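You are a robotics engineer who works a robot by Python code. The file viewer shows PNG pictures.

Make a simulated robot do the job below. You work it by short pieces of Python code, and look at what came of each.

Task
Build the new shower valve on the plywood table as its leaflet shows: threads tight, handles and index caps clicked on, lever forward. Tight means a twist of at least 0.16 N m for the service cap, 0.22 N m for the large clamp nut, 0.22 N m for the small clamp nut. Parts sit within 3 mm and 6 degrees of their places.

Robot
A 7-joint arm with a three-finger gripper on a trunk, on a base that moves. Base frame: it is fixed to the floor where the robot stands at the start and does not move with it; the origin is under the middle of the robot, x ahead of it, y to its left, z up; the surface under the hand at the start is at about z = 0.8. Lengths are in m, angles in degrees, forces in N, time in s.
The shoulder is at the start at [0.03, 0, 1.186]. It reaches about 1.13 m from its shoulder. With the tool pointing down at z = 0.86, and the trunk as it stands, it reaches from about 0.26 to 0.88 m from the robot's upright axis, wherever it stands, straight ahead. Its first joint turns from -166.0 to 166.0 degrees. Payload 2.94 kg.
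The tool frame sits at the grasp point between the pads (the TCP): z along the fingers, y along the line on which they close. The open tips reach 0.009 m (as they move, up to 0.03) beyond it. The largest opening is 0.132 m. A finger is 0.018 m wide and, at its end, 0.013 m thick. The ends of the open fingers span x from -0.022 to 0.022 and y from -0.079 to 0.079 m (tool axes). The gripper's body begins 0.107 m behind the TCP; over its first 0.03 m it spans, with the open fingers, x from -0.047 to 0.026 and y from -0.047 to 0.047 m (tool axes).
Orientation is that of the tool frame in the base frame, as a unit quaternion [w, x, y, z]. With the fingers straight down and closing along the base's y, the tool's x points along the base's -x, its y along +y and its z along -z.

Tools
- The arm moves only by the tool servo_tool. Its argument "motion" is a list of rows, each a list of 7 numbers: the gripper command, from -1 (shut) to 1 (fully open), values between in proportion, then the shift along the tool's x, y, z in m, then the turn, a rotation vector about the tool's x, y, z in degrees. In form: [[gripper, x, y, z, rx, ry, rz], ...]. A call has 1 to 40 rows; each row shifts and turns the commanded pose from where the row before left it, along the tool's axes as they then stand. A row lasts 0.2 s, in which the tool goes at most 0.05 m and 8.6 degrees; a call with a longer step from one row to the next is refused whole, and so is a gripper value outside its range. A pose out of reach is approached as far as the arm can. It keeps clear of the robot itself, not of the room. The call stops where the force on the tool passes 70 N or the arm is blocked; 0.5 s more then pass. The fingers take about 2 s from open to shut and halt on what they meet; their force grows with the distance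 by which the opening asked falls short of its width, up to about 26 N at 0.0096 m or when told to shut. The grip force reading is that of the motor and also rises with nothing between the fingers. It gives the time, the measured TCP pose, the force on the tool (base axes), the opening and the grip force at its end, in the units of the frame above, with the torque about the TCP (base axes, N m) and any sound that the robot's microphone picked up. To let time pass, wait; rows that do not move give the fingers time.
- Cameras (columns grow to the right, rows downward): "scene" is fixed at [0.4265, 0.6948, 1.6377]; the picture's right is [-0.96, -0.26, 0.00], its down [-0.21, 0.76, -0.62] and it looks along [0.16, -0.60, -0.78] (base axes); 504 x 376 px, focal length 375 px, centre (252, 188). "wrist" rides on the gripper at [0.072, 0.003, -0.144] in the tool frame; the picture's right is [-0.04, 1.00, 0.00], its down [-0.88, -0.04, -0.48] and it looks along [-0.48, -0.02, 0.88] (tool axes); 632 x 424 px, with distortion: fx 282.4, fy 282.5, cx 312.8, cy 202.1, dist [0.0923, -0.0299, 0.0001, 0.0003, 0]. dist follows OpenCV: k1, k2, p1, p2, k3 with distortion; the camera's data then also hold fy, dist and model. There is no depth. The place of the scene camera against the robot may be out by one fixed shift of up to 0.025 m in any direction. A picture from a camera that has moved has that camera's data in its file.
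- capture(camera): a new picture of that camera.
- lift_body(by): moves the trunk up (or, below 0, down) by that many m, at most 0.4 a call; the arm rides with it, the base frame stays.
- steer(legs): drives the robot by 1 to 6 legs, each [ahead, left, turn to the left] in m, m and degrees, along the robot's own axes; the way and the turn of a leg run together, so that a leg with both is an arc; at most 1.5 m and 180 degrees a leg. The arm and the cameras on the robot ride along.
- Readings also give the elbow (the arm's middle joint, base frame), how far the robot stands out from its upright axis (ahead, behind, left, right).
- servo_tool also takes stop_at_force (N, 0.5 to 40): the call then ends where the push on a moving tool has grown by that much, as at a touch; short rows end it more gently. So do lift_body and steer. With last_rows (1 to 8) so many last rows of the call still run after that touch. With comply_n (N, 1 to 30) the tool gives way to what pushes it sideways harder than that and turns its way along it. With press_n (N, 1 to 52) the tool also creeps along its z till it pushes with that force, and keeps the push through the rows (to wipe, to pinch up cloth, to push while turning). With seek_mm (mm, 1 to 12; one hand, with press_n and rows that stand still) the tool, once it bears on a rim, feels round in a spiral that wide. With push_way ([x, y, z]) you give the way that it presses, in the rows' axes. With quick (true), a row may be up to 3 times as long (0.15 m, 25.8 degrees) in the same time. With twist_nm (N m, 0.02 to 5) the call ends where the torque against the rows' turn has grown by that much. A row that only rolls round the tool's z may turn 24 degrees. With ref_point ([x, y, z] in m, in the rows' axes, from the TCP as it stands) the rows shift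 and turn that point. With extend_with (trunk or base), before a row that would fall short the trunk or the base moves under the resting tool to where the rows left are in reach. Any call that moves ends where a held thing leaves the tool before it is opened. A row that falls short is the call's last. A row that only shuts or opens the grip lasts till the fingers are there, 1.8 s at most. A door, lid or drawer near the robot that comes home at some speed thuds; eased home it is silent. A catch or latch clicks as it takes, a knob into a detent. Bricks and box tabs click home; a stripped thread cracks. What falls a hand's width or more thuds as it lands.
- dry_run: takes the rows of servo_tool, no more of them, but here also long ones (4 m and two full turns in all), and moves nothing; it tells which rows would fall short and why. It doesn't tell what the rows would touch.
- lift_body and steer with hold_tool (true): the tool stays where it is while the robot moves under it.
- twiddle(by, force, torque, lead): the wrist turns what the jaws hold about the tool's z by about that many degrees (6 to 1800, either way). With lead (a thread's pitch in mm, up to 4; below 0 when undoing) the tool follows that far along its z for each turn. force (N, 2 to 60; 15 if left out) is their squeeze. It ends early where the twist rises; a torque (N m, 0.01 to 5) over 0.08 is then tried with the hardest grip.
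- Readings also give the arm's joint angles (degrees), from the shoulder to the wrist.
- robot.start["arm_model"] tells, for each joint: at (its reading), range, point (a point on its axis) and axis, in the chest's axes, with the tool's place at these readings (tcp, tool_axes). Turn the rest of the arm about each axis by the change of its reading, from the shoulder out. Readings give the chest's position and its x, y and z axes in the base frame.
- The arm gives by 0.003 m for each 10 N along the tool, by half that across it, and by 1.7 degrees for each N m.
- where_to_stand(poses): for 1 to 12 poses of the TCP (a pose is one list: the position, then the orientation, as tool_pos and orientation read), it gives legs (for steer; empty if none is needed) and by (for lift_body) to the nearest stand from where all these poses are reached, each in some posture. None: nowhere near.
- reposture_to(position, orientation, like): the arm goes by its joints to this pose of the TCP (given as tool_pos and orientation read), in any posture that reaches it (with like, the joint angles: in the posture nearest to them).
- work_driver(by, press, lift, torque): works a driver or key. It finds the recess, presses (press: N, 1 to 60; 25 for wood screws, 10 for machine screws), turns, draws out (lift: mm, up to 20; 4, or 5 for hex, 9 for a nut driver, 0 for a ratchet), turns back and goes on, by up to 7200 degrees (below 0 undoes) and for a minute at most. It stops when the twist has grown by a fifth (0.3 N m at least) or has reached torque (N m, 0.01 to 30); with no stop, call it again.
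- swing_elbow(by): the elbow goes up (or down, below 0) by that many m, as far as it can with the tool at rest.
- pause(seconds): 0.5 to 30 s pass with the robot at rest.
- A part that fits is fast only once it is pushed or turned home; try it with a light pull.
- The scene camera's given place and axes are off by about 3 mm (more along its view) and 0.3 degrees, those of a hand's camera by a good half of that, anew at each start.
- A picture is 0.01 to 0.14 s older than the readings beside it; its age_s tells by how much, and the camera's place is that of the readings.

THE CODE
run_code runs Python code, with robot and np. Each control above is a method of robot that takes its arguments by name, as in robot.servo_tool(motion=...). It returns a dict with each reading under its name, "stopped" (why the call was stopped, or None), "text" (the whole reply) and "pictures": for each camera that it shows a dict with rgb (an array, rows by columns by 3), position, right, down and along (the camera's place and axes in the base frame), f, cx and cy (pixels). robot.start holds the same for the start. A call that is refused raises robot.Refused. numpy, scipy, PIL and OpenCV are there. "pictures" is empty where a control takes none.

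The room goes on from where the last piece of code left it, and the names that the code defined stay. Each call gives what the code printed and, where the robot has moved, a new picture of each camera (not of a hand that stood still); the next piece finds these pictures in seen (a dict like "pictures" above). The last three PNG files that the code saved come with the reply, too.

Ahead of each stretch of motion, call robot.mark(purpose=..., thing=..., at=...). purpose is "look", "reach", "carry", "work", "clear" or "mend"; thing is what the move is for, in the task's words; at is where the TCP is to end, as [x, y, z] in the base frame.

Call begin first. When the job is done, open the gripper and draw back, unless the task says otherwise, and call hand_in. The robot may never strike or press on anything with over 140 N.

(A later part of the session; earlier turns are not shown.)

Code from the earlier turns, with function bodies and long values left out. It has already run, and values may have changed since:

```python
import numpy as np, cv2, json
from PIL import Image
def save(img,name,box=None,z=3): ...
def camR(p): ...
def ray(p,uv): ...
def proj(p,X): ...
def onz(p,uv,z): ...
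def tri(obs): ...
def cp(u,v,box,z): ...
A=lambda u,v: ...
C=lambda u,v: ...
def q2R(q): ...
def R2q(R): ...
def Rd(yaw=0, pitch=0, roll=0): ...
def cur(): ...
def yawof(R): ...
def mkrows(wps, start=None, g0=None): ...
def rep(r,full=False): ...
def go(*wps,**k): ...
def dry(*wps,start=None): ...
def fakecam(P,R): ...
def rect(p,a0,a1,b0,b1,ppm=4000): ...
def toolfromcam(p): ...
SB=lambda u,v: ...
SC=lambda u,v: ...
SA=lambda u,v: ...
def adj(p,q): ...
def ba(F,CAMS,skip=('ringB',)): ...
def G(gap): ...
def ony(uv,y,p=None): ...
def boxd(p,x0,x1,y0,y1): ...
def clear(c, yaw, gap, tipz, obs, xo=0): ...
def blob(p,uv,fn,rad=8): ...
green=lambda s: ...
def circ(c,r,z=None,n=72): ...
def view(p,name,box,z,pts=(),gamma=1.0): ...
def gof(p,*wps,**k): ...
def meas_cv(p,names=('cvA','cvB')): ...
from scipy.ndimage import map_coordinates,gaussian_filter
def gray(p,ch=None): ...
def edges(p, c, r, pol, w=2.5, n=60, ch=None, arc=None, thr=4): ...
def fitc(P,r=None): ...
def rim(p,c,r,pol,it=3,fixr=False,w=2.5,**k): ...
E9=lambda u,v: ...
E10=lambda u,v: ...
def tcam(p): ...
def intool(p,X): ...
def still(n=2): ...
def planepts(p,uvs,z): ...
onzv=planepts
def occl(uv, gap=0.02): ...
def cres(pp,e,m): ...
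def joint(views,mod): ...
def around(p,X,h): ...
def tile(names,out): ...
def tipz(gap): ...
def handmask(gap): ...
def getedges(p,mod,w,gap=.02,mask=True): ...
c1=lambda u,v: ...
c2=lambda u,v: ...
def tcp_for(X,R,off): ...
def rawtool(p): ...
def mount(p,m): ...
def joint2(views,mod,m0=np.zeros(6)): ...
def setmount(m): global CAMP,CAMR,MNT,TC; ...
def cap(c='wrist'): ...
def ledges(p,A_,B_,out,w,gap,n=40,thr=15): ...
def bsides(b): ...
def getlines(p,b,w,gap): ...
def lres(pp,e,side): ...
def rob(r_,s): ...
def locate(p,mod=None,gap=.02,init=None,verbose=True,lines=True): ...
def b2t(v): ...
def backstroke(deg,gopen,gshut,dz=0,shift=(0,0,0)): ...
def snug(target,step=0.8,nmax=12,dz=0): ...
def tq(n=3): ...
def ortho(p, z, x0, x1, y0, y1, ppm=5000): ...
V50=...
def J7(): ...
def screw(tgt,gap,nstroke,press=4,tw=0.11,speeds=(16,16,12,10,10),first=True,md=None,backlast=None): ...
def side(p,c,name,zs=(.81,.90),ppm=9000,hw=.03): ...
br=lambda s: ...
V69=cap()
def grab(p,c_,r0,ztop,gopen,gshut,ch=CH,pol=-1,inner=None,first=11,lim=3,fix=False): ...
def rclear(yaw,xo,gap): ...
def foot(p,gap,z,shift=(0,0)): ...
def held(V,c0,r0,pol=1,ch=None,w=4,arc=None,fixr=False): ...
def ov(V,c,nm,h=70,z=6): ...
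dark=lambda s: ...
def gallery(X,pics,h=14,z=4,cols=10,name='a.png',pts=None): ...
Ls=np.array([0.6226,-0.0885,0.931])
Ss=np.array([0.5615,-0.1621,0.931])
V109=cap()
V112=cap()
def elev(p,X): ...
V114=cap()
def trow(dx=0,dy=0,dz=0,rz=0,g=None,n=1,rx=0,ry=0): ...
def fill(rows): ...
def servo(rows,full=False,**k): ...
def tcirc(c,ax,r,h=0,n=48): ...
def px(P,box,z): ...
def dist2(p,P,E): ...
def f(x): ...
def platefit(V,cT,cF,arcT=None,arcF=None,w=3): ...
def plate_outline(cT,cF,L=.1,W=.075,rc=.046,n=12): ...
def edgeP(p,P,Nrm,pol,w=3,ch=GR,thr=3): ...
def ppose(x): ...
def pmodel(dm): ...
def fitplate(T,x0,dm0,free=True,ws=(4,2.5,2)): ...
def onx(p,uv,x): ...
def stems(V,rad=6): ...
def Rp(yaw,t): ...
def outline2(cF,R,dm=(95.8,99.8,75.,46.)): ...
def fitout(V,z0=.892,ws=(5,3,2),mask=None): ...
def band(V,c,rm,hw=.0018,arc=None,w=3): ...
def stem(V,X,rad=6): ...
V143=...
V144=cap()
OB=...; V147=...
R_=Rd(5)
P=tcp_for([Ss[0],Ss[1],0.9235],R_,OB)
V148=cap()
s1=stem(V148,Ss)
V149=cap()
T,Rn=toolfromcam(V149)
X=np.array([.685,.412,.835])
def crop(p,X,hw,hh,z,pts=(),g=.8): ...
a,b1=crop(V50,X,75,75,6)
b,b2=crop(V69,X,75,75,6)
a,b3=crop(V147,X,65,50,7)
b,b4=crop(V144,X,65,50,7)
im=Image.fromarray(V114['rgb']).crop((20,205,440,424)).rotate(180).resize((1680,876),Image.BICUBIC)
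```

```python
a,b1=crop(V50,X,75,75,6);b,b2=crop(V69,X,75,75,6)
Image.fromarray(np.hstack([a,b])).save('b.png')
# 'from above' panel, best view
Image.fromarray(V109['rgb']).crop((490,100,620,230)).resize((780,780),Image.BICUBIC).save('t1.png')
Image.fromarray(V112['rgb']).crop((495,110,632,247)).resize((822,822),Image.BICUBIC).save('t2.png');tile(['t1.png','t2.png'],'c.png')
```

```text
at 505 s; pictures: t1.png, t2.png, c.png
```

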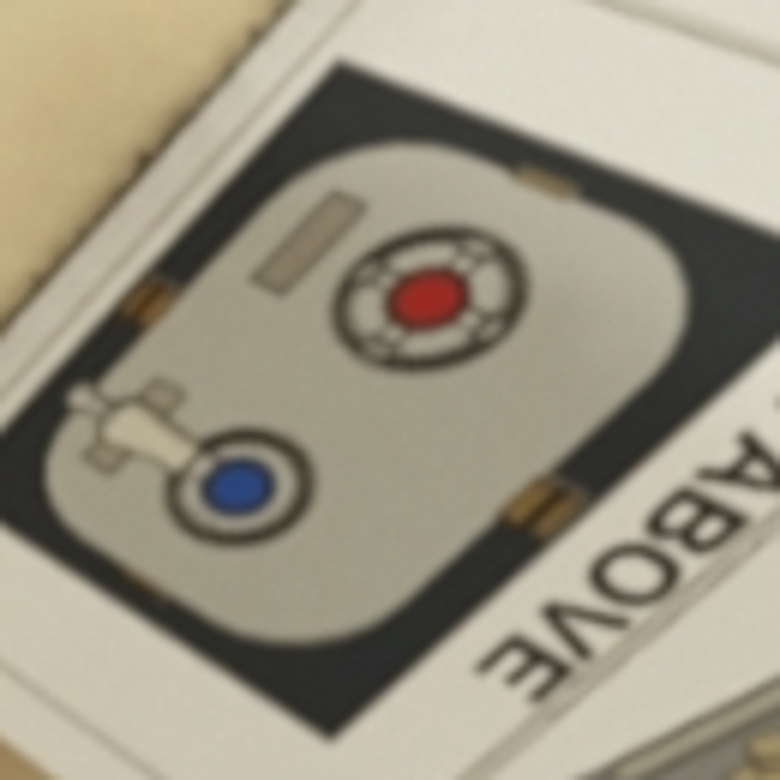

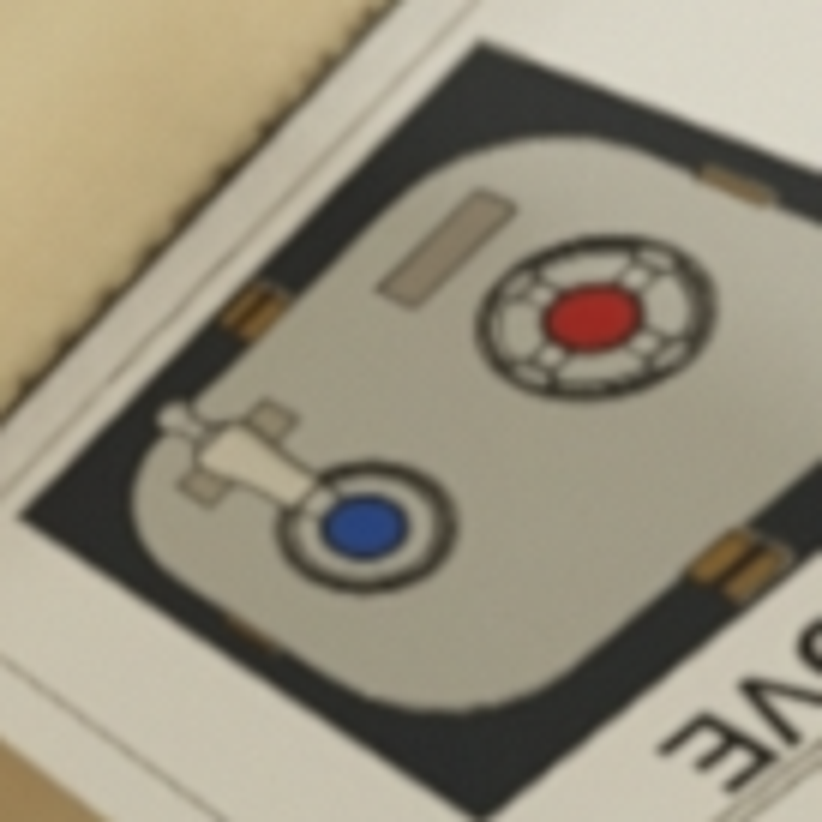

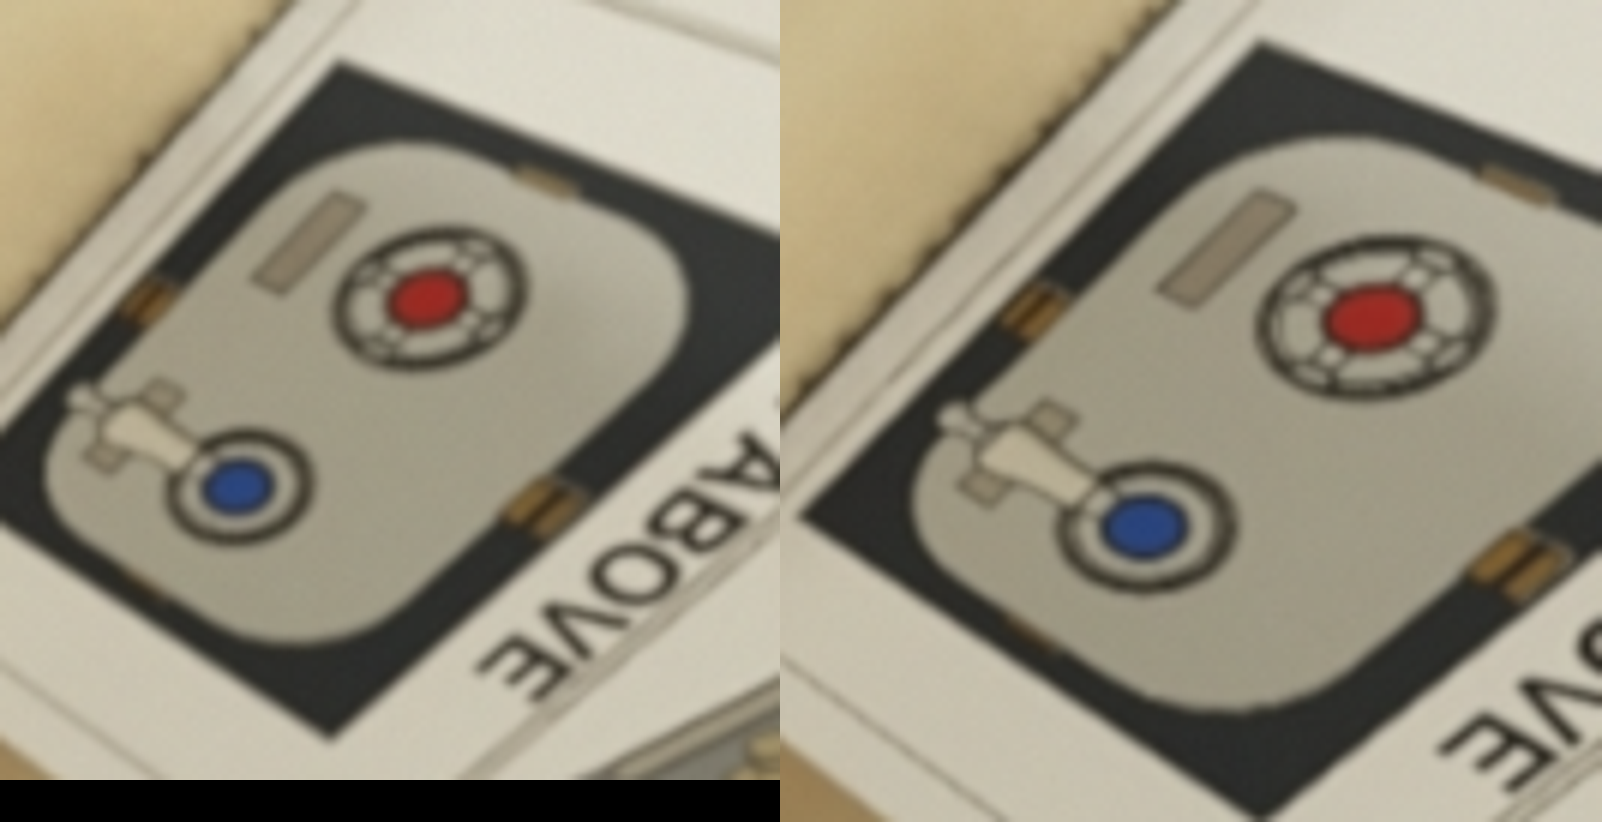

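View b.png

```text
The path b.png is not an absolute path, it should start with `/`. Maybe you meant /b.png?
```

```python
Image.fromarray(np.hstack([a,b])).save('d.png')
```

```text
at 505 s; pictures: d.png
```

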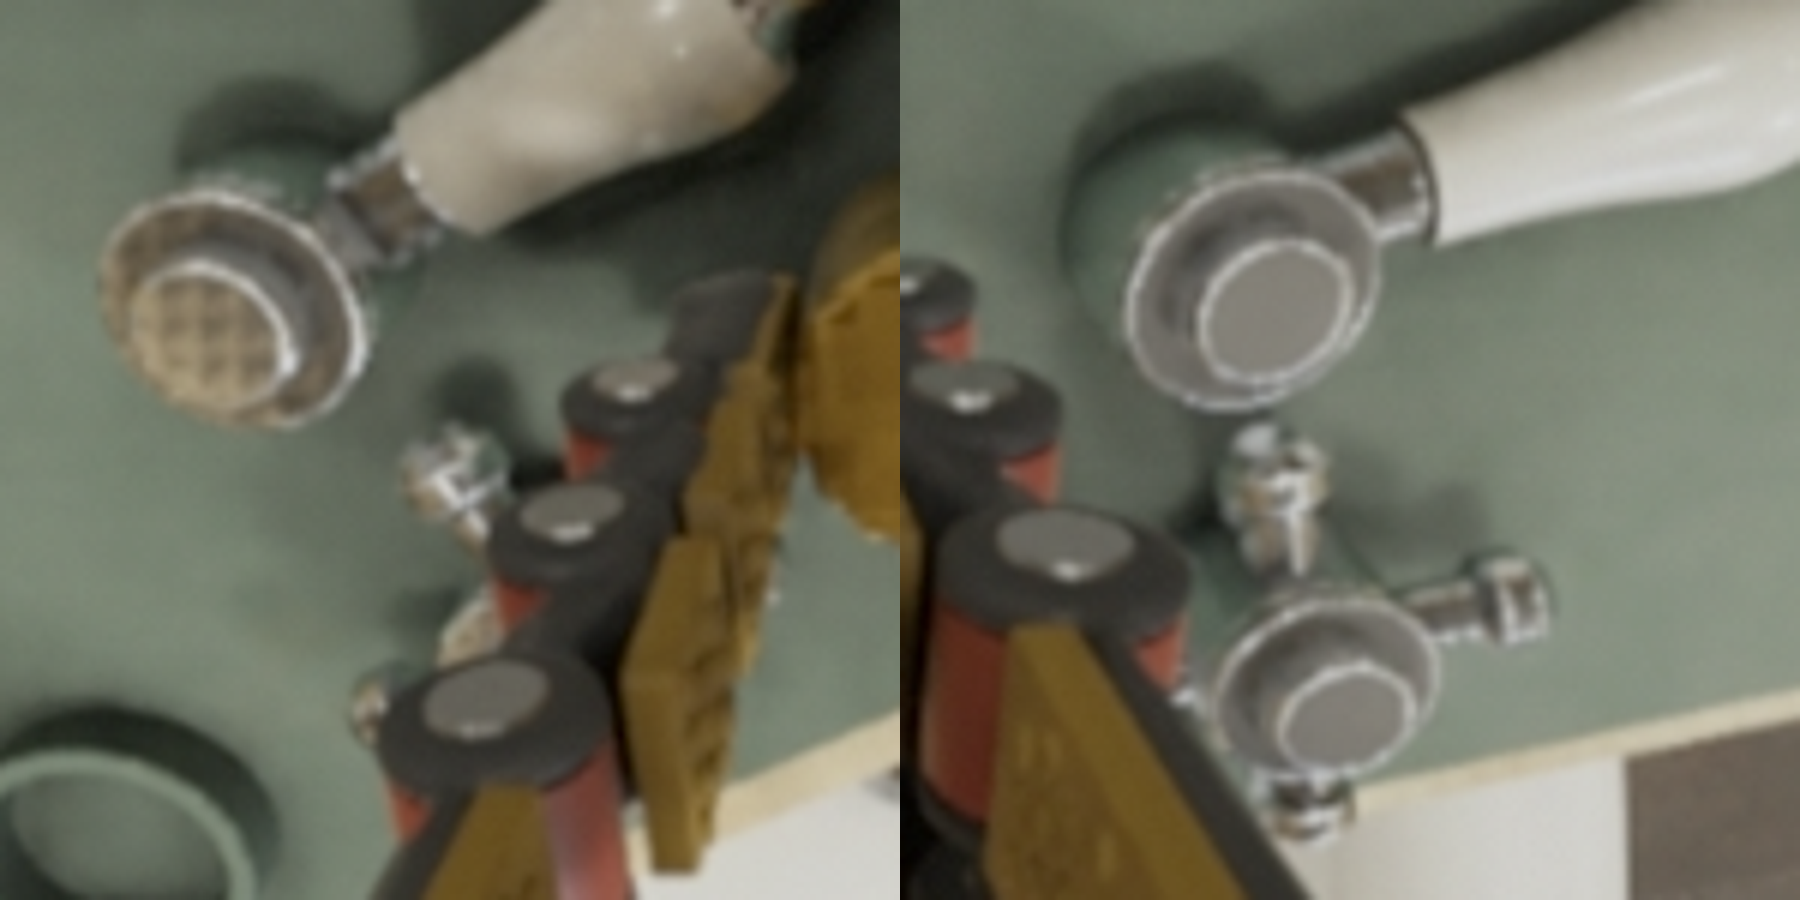

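```python
BX={'50':(V50,(155,114),6),'69':(V69,(372,105),6),'147':(V147,(245,252),7),'144':(V144,(244,227),7)}
def tr(d): return tri([(BX[k][0],px([v],BX[k][1],BX[k][2])[0]) for k,v in d.items()])
H={}
for n,d in dict(Lboss={'50':(210,340),'69':(375,312),'147':(228,462),'144':(258,455)},Lhub={'50':(232,308),'69':(353,288),'147':(235,412),'144':(266,410)},
 Cboss={'69':(447,718),'147':(682,485),'144':(672,477)},Chub={'69':(427,690),'147':(678,437),'144':(668,432)},
 b_my={'69':(372,480),'50':(455,473),'147':(470,350),'144':(480,362)},b_mx={'69':(610,598),'147':(713,222),'144':(700,245)},b_py={'69':(405,805),'147':(880,398),'144':(848,405)},
 porc={'50':(440,175),'69':(525,178),'147':(258,200),'144':(283,215)}).items():
    H[n],e=tr(d);print(n,H[n],e)
Lh=H['Lboss'];Ch=H['Cboss']
def hm(c): return [circ(c,.0078,n=24),circ(c,.0125,c[2]-.007,n=30),circ(c,.0135,.8115,n=30)]
a,_=crop(V69,X,75,75,6,hm(Lh)+hm(Ch));b,_=crop(V147,X,64,64,7,hm(Lh)+hm(Ch));b=np.pad(b,((0,4),(0,0),(0,0)))
Image.fromarray(np.hstack([a,b])).save('d.png')
```

```text
Lboss [0.6922 0.3865 0.8444] [1.41, 0.59, 1.13, 0.69]
Lhub [0.692  0.3864 0.8375] [0.53, 0.56, 0.8, 0.52]
Cboss [0.6945 0.4384 0.8441] [0.53, 1.03, 0.49]
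Chub [0.694  0.4386 0.8376] [0.93, 0.87, 0.21]
b_my [0.6914 0.4145 0.8281] [1.71, 1.98, 1.47, 0.58]
b_mx [0.6698 0.4413 0.8284] [0.44, 1.17, 0.73]
b_py [0.6975 0.4641 0.8275] [0.16, 0.13, 0.21]
porc [0.67   0.3877 0.8258] [0.95, 0.55, 0.38, 0.34]
at 505 s; pictures: t.png, d.png
```

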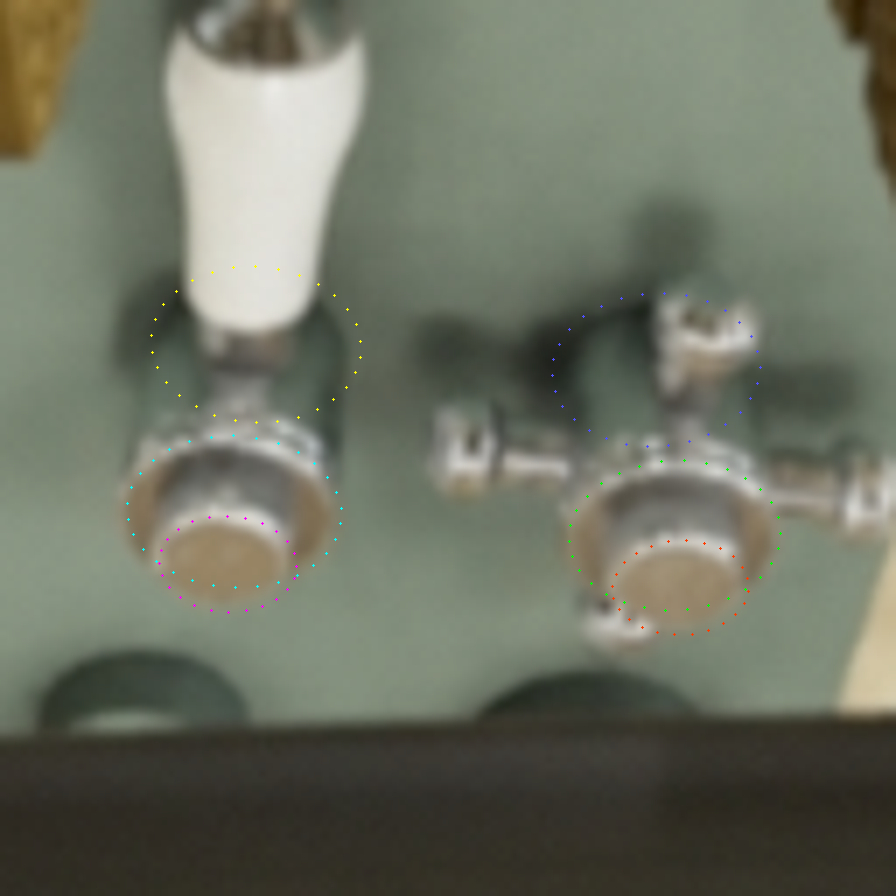

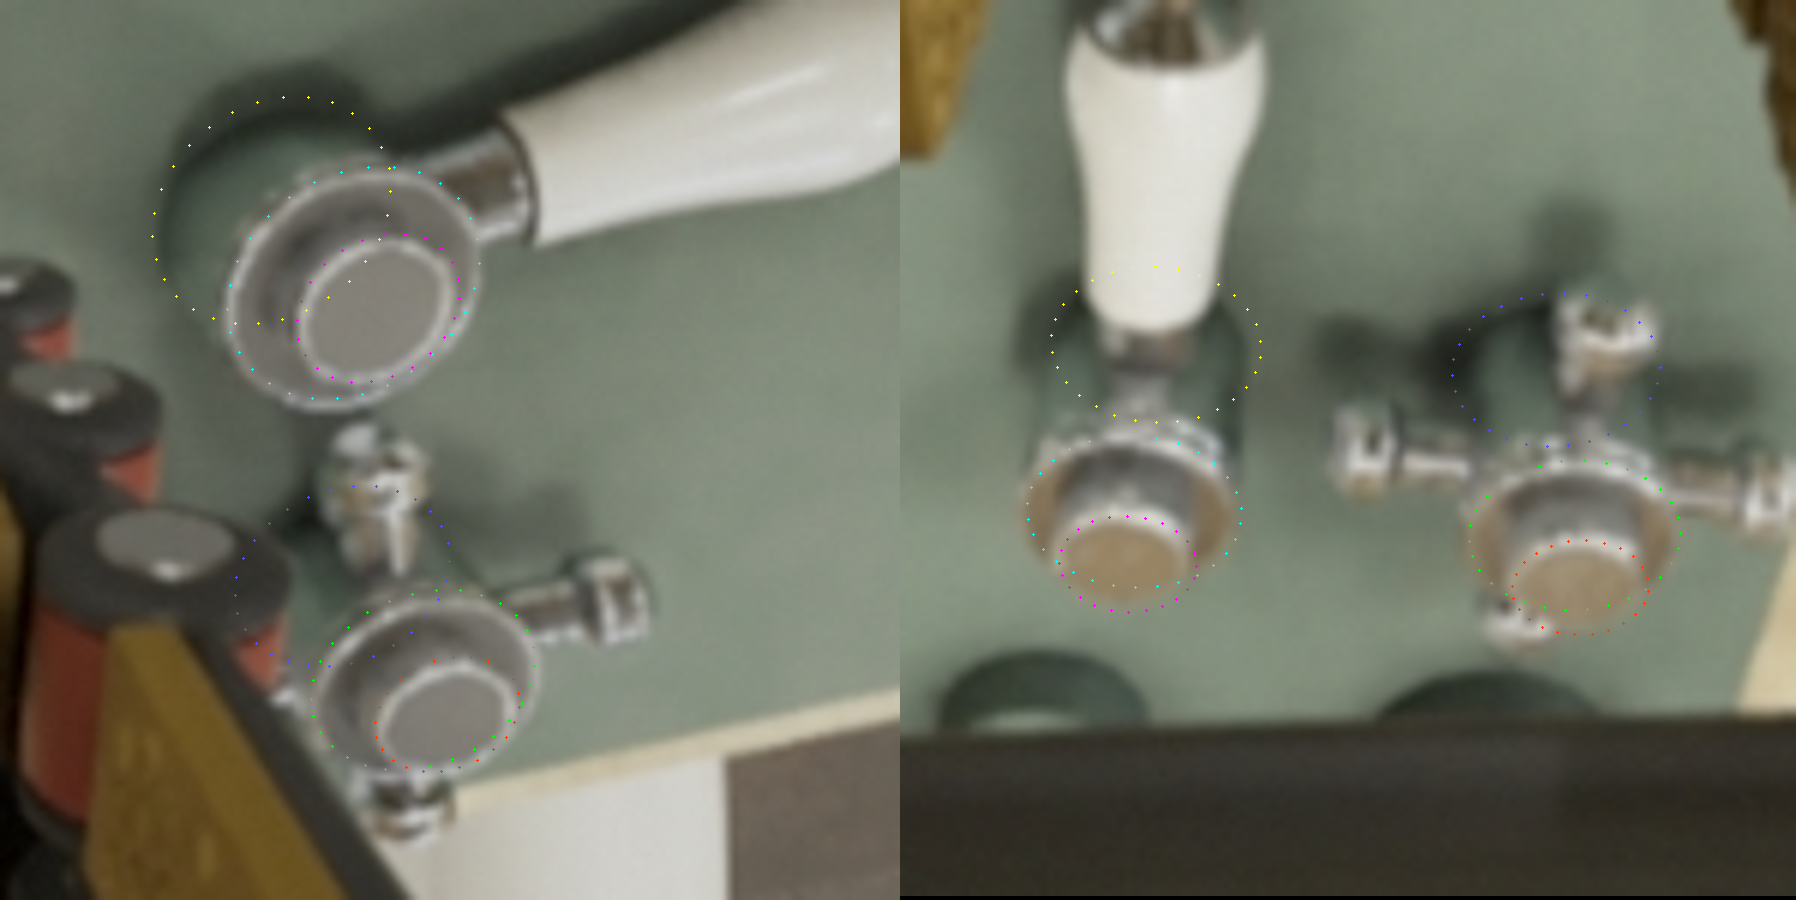

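```python
robot.mark(purpose='clear',thing='small trim ring',at=[0.562,-0.163,0.972])
r=servo(trow(g=G(.062))+trow(0,0,-12,n=1))
Cc=np.array([0.6943,0.4386,0.8443]);R_=Rd(38.2);P=tcp_for(Cc,R_,[0,-4.9,0])
if not r['stopped'] and r['finger_gap']>.058:
    V150=cap()
    robot.mark(purpose='reach',thing='cross handle',at=[P[0],P[1],0.85])
    r=gof(V150,([0.562,-0.161,0.972],Rd(5),None,.02),([0.575,-0.08,0.987],Rd(9),None,.045),([0.675,0.40,0.945],Rd(37),G(.052),.047),([P[0],P[1],0.91],R_,None,.03),([P[0],P[1],0.886],R_,None,.012),*still(3))
V151=cap();print(intool(V151,Cc))
def cm(c,a0): return [circ(c,.0078,n=24),circ(c,.0125,c[2]-.0068,n=30),np.array([[c[0]+rr*np.cos(np.radians(a0+90*k)),c[1]+rr*np.sin(np.radians(a0+90*k)),c[2]-.0163] for k in range(4) for rr in(.015,.02,.025,.029)])]
view(V151,'a.png',around(V151,Cc-[0,0,.012],75),6,cm(Cc,-6.8)+foot(V151,.052,.828))
Image.fromarray(ortho(V151,.828,.645,.745,.385,.485,9000)).save('b.png')
```

```text
t 506.3 p [ 0.5599 -0.1617  0.9333] yaw 4.9 z [-0.0043  0.0058 -1.    ] F [-0.2, 0.6, 0.7] T [0.02, 0.02, -0.02] gap 0.0623 0.1 J [17.3, 16.2, 36.1, 89.7, 0.7, 37.9, -22.9] stop: None
    {"joints allow a turn about the tool's z of": [190.0, -150.0]}
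t 511.5 p [0.6956 0.4421 0.8861] yaw 37.9 z [-0.0025  0.0012 -1.    ] F [1.2, 0.5, -1.0] T [-0.01, -0.02, 0.02] gap 0.0526 0.1 J [-33.5, 56.4, 17.4, 46.3, 0.1, 59.5, -4.6] stop: None
    {'mean force': [0.17, 0.04, -0.18], "joints allow a turn about the tool's z of": [170.0, -160.0]}
[ 2.73 -1.23 41.6 ]
at 511 s; pictures: scene, wrist, a.png, b.png
```

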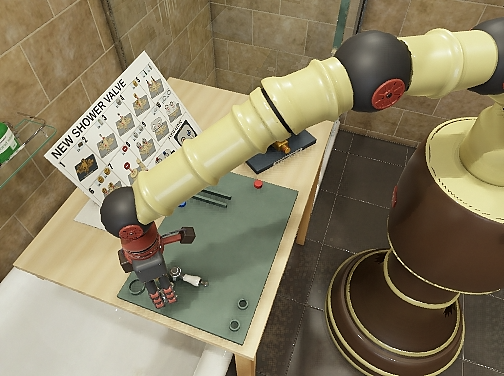

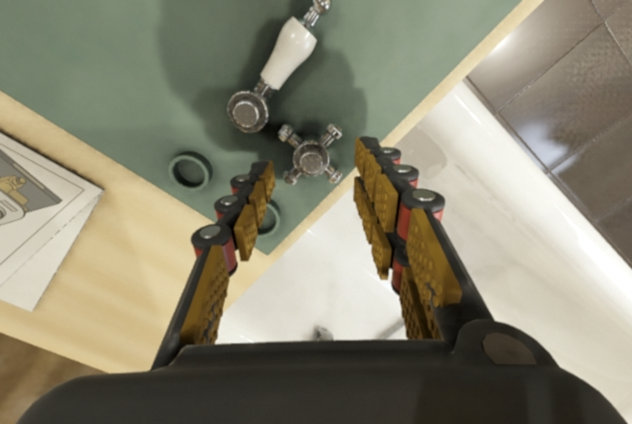

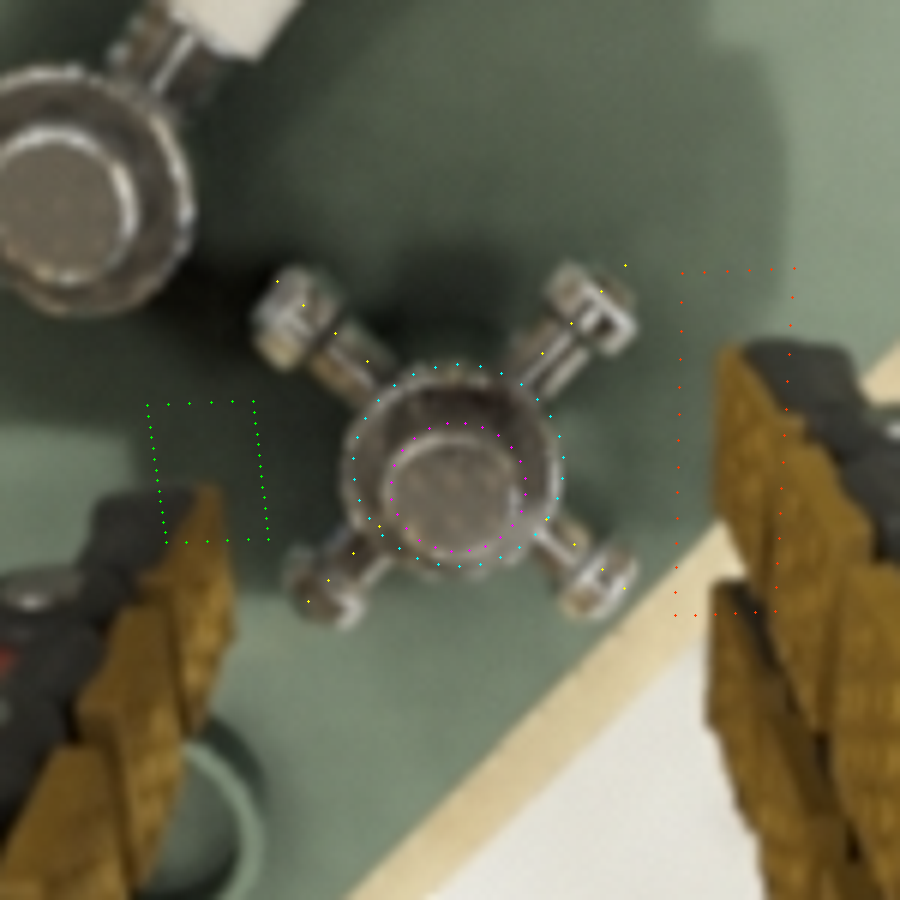

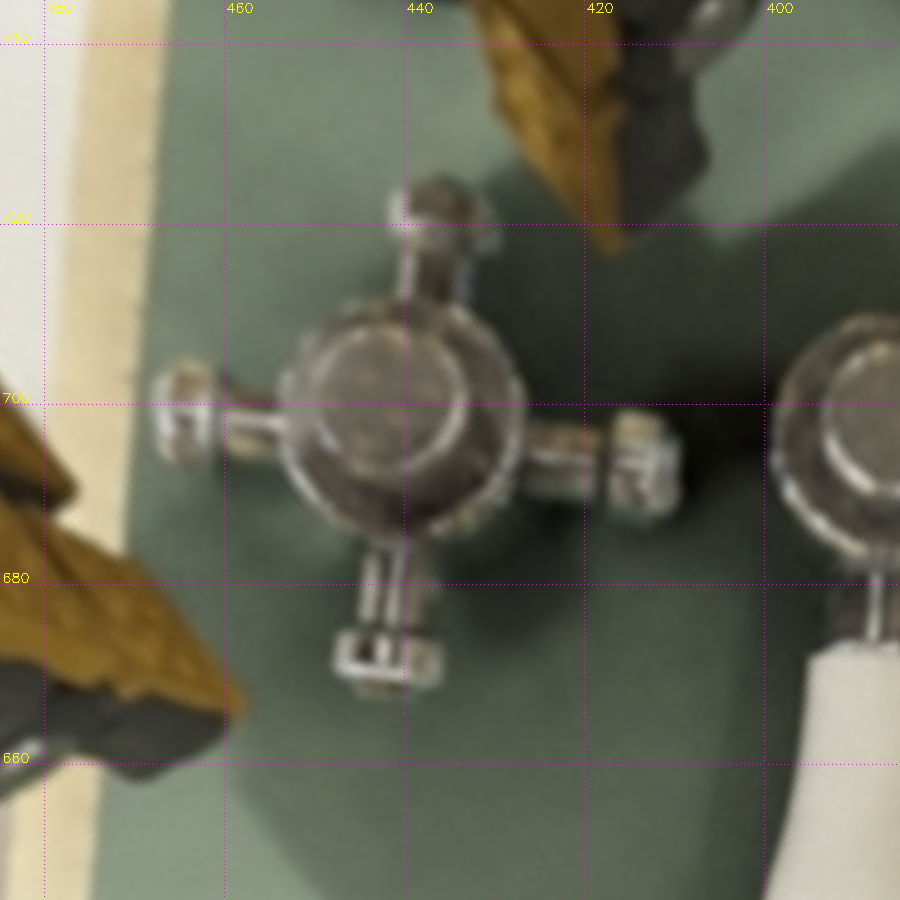

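```python
Cc=np.array([0.6962,0.4389,0.8443]);R_=Rd(38.1);P=tcp_for(Cc,R_,[0,-4.4,0]);T,Rn=toolfromcam(V151);xy=T[:2]+(P[:2]-T[:2])*.9
r=gof(V151,([*xy,0.872],R_,None,.007),([*xy,0.8505],R_,None,.005),*still(2),stop_at_force=4)
V152=cap();print(intool(V152,Cc))
view(V152,'a.png',around(V152,Cc-[0,0,.012],70),6,cm(Cc,-6.9))
Image.fromarray(ortho(V152,.828,.645,.745,.385,.485,9000)).save('b.png')
```

```text
t 513.7 p [0.6921 0.4438 0.8505] yaw 37.9 z [-0.0025  0.0012 -1.    ] F [0.4, -0.6, 0.4] T [0.01, 0.01, 0.0] gap 0.0526 0.1 J [-33.8, 58.8, 18.1, 45.5, 0.1, 57.2, -4.3] stop: None
    {'mean force': [0.46, 0.06, -0.37], "joints allow a turn about the tool's z of": [170.0, -160.0]}
[-0.2  -5.84  5.3 ]
at 514 s; pictures: scene, wrist, a.png, b.png
```

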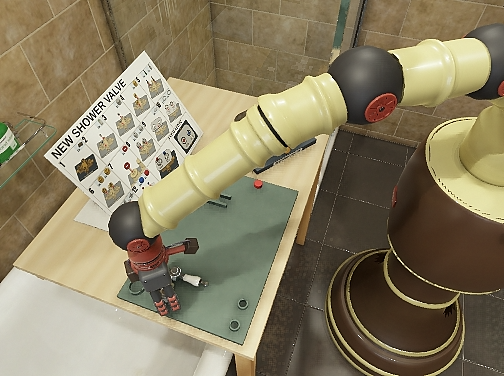

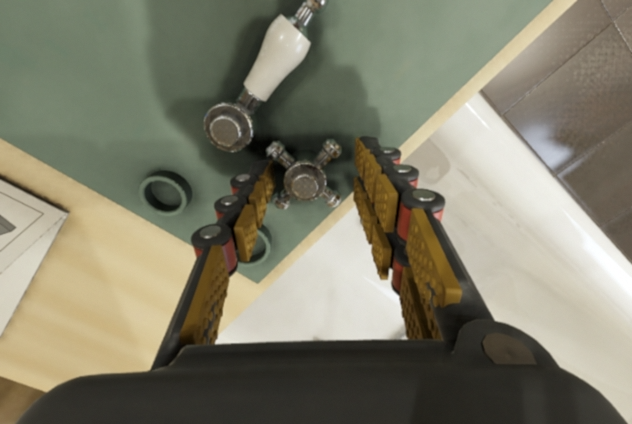

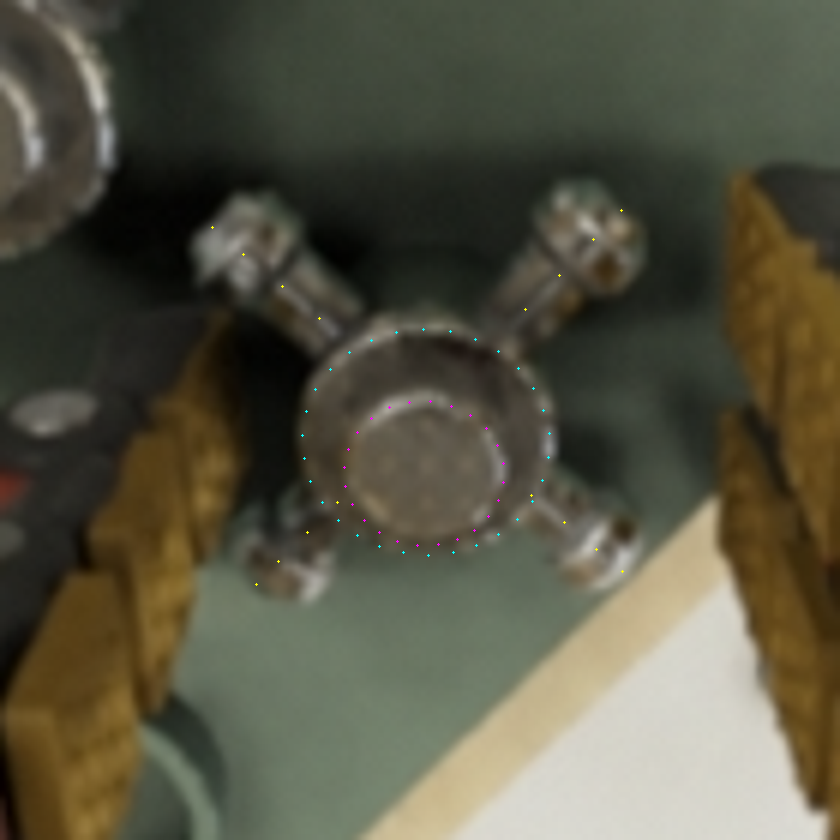

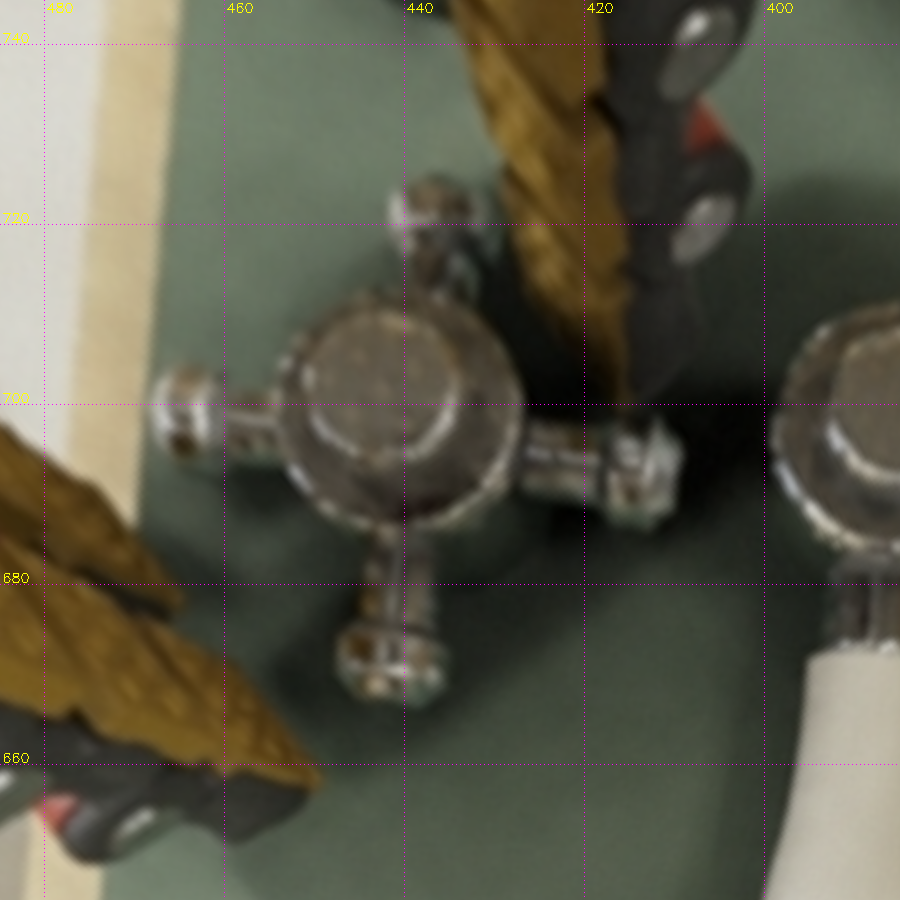

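```python
r=servo(trow(0,-1.1,0,g=G(.047))+trow(g=G(.027))+trow()+trow())
V153=cap();d=intool(V153,Cc);print(d)
if not r['stopped'] and r['grasp_force']>20:
    robot.mark(purpose='carry',thing='cross handle',at=[0.6226,-0.084,0.95])
    r=servo(trow(0,0,-15,n=3))
V154=cap()
def cmt(o,a0=45): 
    o=np.array(o)/1000;return [circ(o,.0078,n=24),circ(o+[0,0,.0068],.0125,n=30),np.array([[o[0]+rr*np.cos(np.radians(a0+90*k)),o[1]+rr*np.sin(np.radians(a0+90*k)),o[2]+.0163] for k in range(4) for rr in(.015,.02,.025,.029)])]
a,_=crop(tcam(V153),d/1000+[0,0,.012],60,60,7,cmt(d));b,_=crop(tcam(V154),d/1000+[0,0,.012],60,60,7,cmt(d));Image.fromarray(np.hstack([a,b])).save('d.png')
```

```text
t 515.1 p [0.6926 0.443  0.8514] yaw 37.9 z [-0.007   0.0082 -0.9999] F [-0.6, 0.9, -0.1] T [0.02, 0.01, -0.01] gap 0.0368 22.4 J [-33.5, 58.8, 18.2, 45.6, 0.7, 57.1, -4.9] stop: None
    {'mean force': [-0.11, 0.36, 0.6], "joints allow a turn about the tool's z of": [170.0, -160.0]}
[-0.19 -6.61  5.88]
t 516.2 p [0.6924 0.4437 0.8663] yaw 37.9 z [-0.0076  0.0037 -1.    ] F [-0.3, -1.3, -0.6] T [0.02, 0.02, 0.03] gap 0.0368 22.8 J [-33.5, 57.6, 17.9, 46.1, 0.6, 58.0, -4.8] stop: None
    {"joints allow a turn about the tool's z of": [170.0, -160.0]}
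at 516 s; pictures: scene, wrist, t.png, d.png
```

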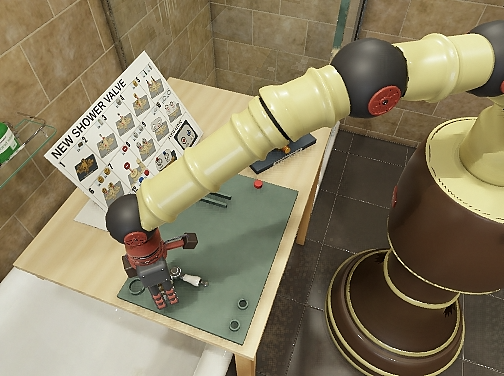

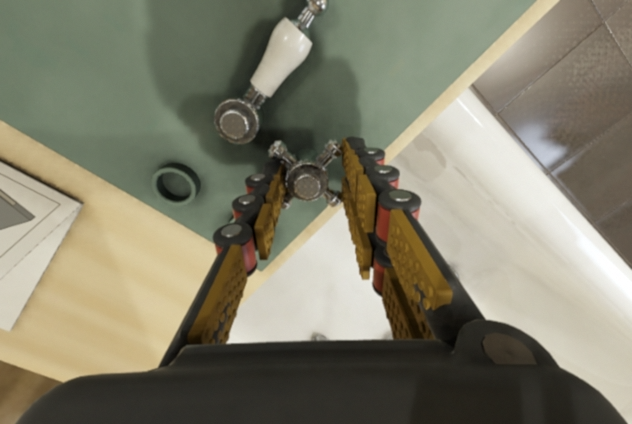

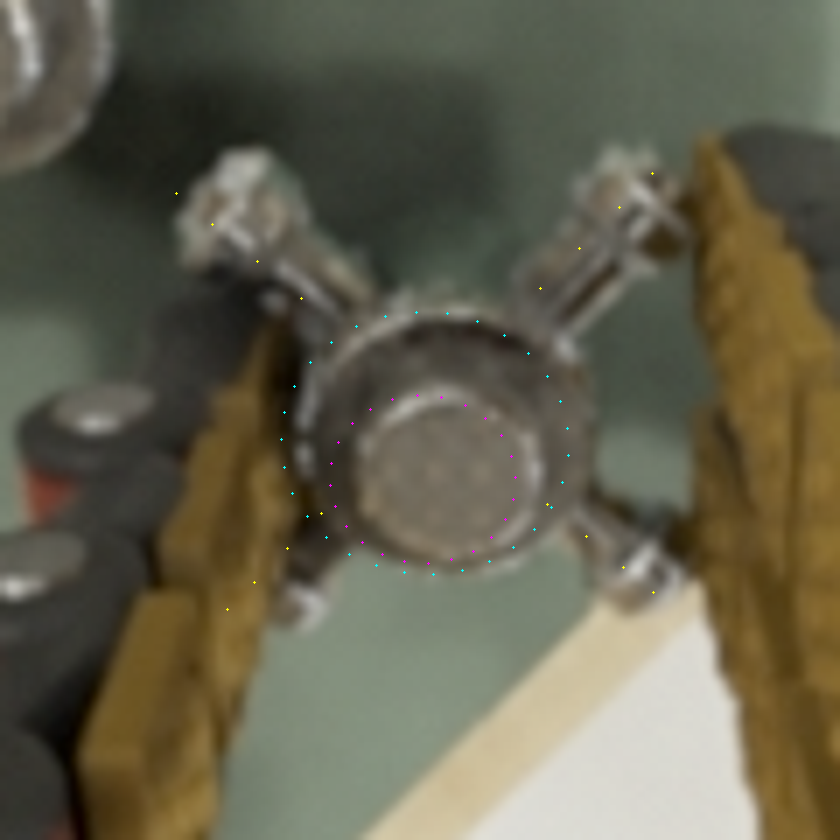

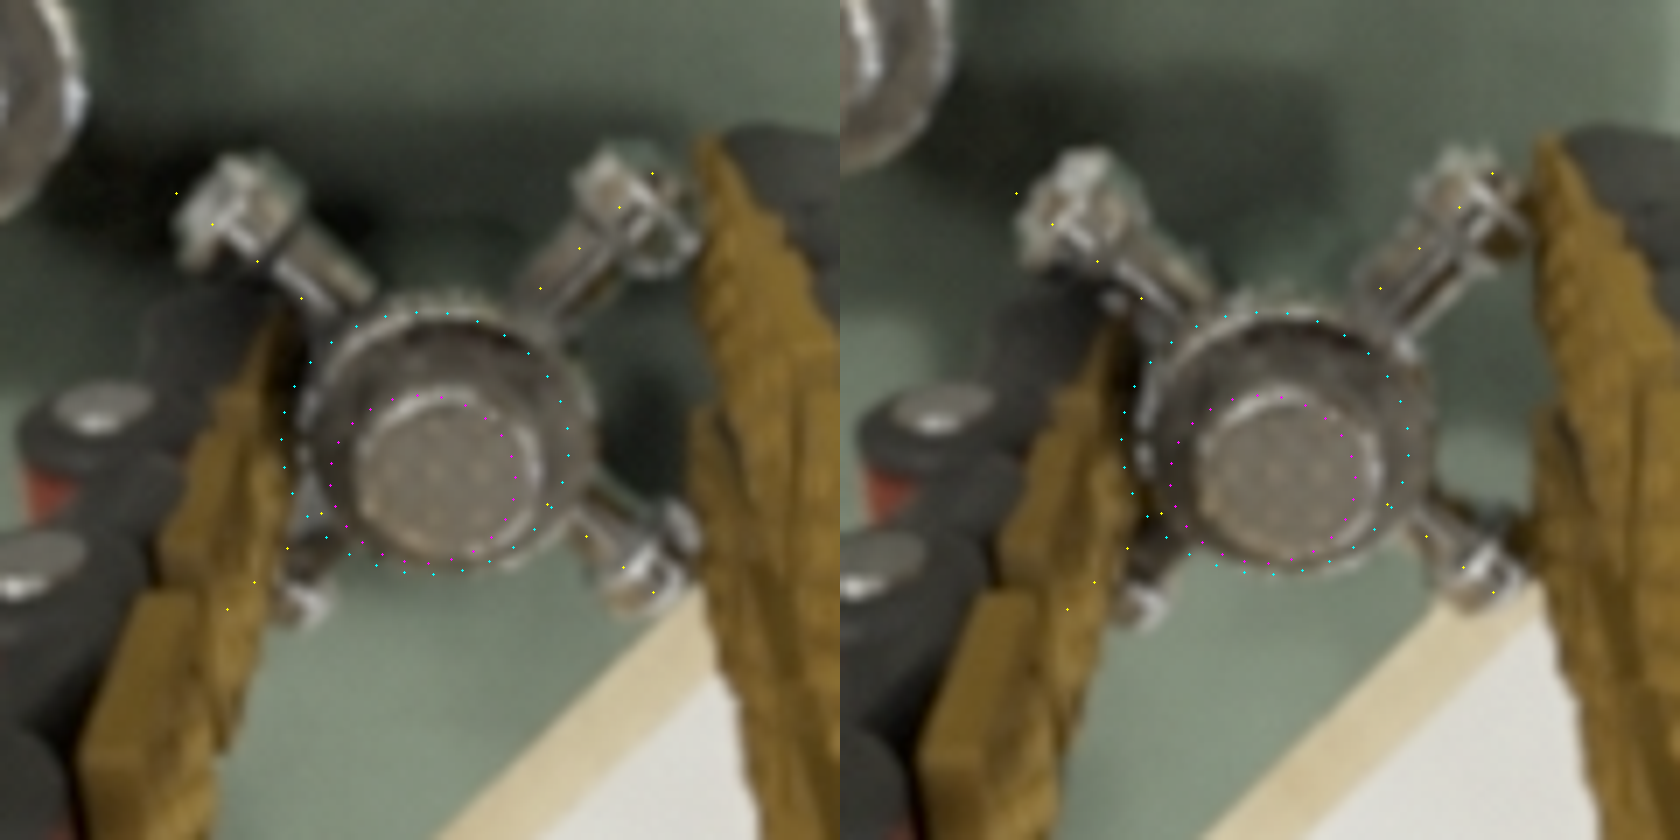

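```python
def torth(V,z,h=.036,c=(0,-.004),ppm=12000,g=.7):
    T=tcam(V);xx,yy=np.meshgrid(np.arange(c[0]+h,c[0]-h,-1/ppm),np.arange(c[1]-h,c[1]+h,1/ppm),indexing='ij')
    uv=proj(T,np.stack([xx,yy,np.full_like(xx,z)],-1).reshape(-1,3)).reshape(xx.shape+(2,)).astype(np.float32)
    im=cv2.remap((255*(V['rgb']/255.)**g).astype(np.uint8),uv[...,0],uv[...,1],cv2.INTER_CUBIC)
    for x in np.arange(-.05,.051,.01):
        v=int(round((c[0]+h-x)*ppm))
        if 0<=v<im.shape[0]: im[v,::6]=(255,0,255);cv2.putText(im,'%d'%round(x*1000),(2,v-2),0,.45,(255,255,0),1)
        u=int(round((x-c[1]+h)*ppm))
        if 0<=u<im.shape[1]: im[::6,u]=(255,0,255);cv2.putText(im,'%d'%round(x*1000),(u+2,12),0,.45,(255,255,0),1)
    return im
def ridge(T,c,r,w=2.5,n=48,ch=None,arc=None,fixr=True):
    # centre of a bright thin ring
    I=cv2.GaussianBlur(gray(T,ch),(0,0),.5);c=np.array(c,float)
    for it in range(3):
        uv=proj(T,circ(c,r,n=n));nr=proj(T,circ(c,r+1e-4,n=n))-uv;nr/=np.linalg.norm(nr,axis=1)[:,None];ss=np.arange(-w,w+.01,.1);E=[]
        for i in range(n):
            if arc is not None and not any((360*i/n-a0)%360<=(a1-a0) for a0,a1 in arc): continue
            q=uv[i]+ss[:,None]*nr[i];g_=lambda o:map_coordinates(I,[q[:,1]+o*nr[i][1],q[:,0]+o*nr[i][0]],order=1)
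            v=2*g_(0)-g_(1.5)-g_(-1.5);k=np.argmax(v)
            if 0<k<len(v)-1 and v[k]>4: E.append(q[k])
        xy,rr,err=fitc(onzv(T,np.array(E),c[2]),r if fixr else None);c[:2]=xy;w=1.6
    return (c*1000).round(2),round(rr*1000,2),round(err,2),len(E)
for V,o in ((V151,[1.0,-2.1,41.6]),(V152,[-.2,-5.8,5.3]),(V153,[.5,-4.4,5.9]),(V154,[.5,-4.4,5.9])):
    o=np.array(o)/1000;print(ridge(tcam(V),o,.0074,fixr=False),ridge(tcam(V),o+[0,0,.0068],.0122,fixr=False))
Image.fromarray(np.hstack([torth(V152,.0216),torth(V154,.0222)])).save('d.png')
```

```text
(array([ 1.66, -1.97, 41.6 ]), np.float64(7.25), np.float64(0.29), 48) (array([ 1.36, -2.01, 48.4 ]), np.float64(12.52), np.float64(0.26), 44)
(array([ 0.65, -5.52,  5.3 ]), np.float64(7.06), np.float64(0.21), 48) (array([ 0.07, -5.61, 12.1 ]), np.float64(12.5), np.float64(0.17), 43)
(array([ 0.28, -4.29,  5.9 ]), np.float64(7.15), np.float64(0.23), 48) (array([-0.36, -4.53, 12.7 ]), np.float64(12.64), np.float64(0.39), 46)
(array([ 0.2 , -4.28,  5.9 ]), np.float64(7.13), np.float64(0.25), 48) (array([-0.42, -4.55, 12.7 ]), np.float64(12.6), np.float64(0.32), 42)
at 516 s; pictures: d.png
```

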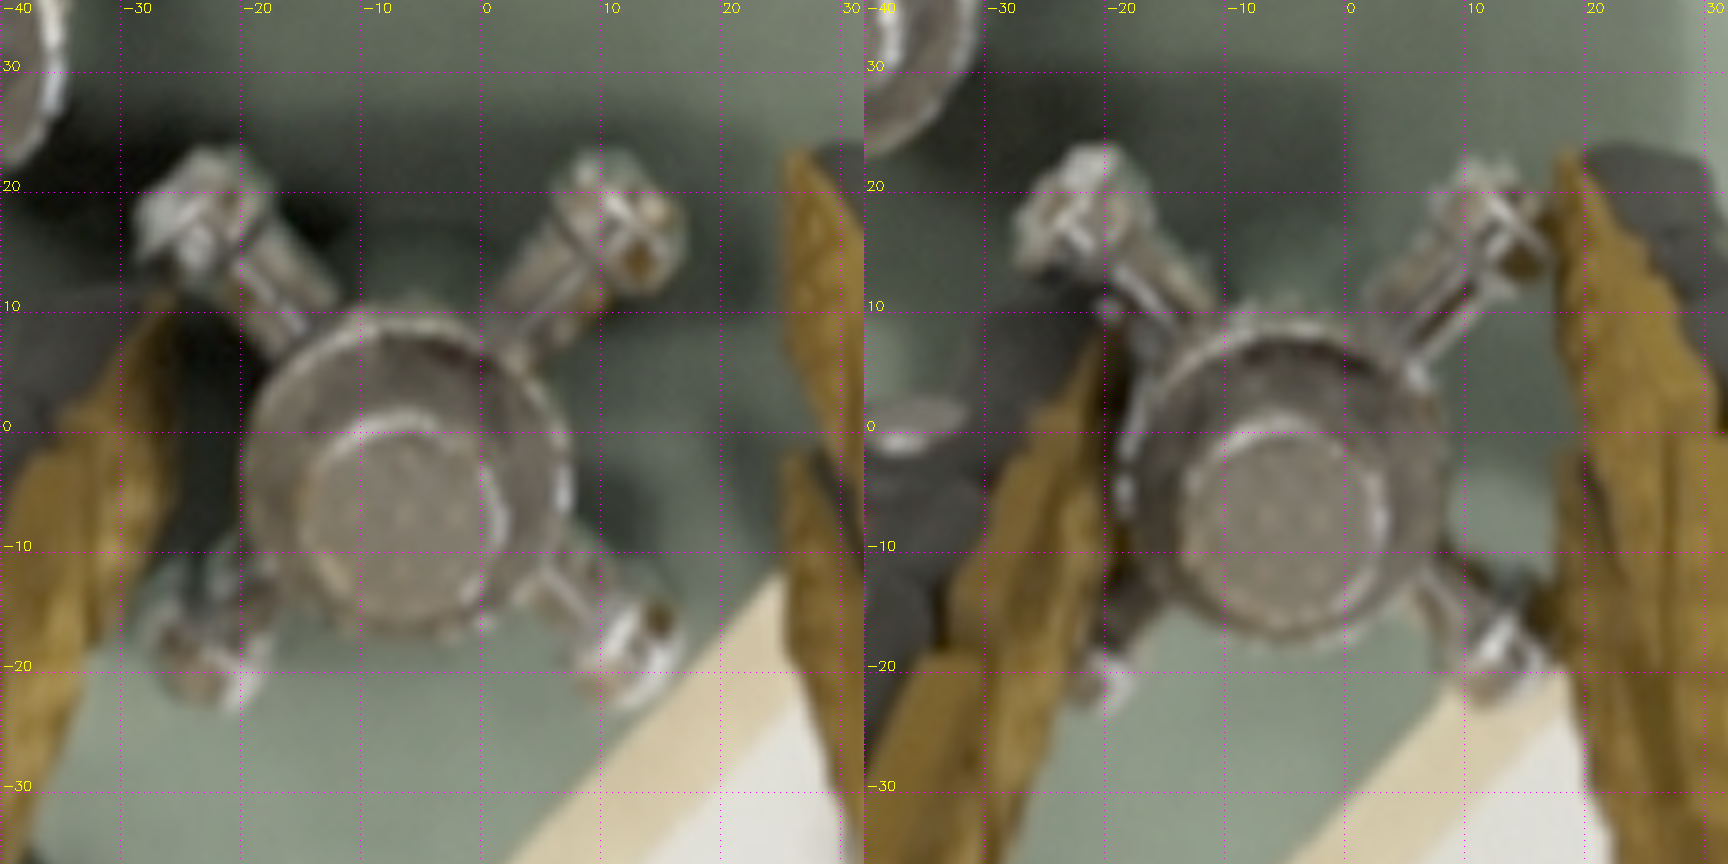

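```python
OC=np.array([-.1,-4.4,38.4]);R_=Rd(5.3)
P=tcp_for([Ls[0],Ls[1],0.936],R_,OC);print(P)
r=gof(V154,([0.688,0.42,0.915],Rd(36),None,.03),([0.64,0.10,0.985],Rd(12),None,.047),([P[0]+.002,P[1]+.04,0.992],R_,None,.04),([P[0],P[1]+.005,0.989],R_,None,.018),([P[0],P[1],0.984],R_,None,.008),(P,R_,None,.005),*still(3))
V155=cap();T,Rn=toolfromcam(V155)
print(ridge(tcam(V155),np.array([.2,-4.3,5.9])/1000,.0072,fixr=False))
print(intool(V155,Ls))
view(V155,'a.png',around(V155,Ls-[0,0,.01],75),6,[circ(Ls,.0043,n=16),circ(Ls,.0237,.909,n=36),circ(Ls,.0284,.8985,n=36),circ(Ss,.0043,n=16)],gamma=.8)
l143=stem(V143,Ls,7);print(l143)
view(V143,'b.png',around(V143,Ls-[0,0,.025],60),7,[circ(l143,.0043,n=16),circ(l143,.0237,.909,n=36),circ(l143,.0284,.8985,n=36)],gamma=.9)
```

```text
[ 0.6221 -0.0841  0.9744]
t 521.3 p [ 0.6223 -0.0828  0.9711] yaw 5.4 z [ 0.0061 -0.0017 -1.    ] F [-0.1, -1.7, -1.1] T [0.0, -0.01, 0.03] gap 0.0368 22.4 J [8.0, 18.5, 32.4, 84.5, 0.0, 44.0, -13.4] stop: None
    {'mean force': [0.33, 0.18, -0.82], "joints allow a turn about the tool's z of": [180.0, -150.0]}
(array([ 0.08, -4.34,  5.9 ]), np.float64(7.0), np.float64(0.2), 48)
[ 1.12 -7.31 40.18]
[ 0.6225 -0.0873  0.931 ]
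at 521 s; pictures: scene, wrist, a.png, b.png
```

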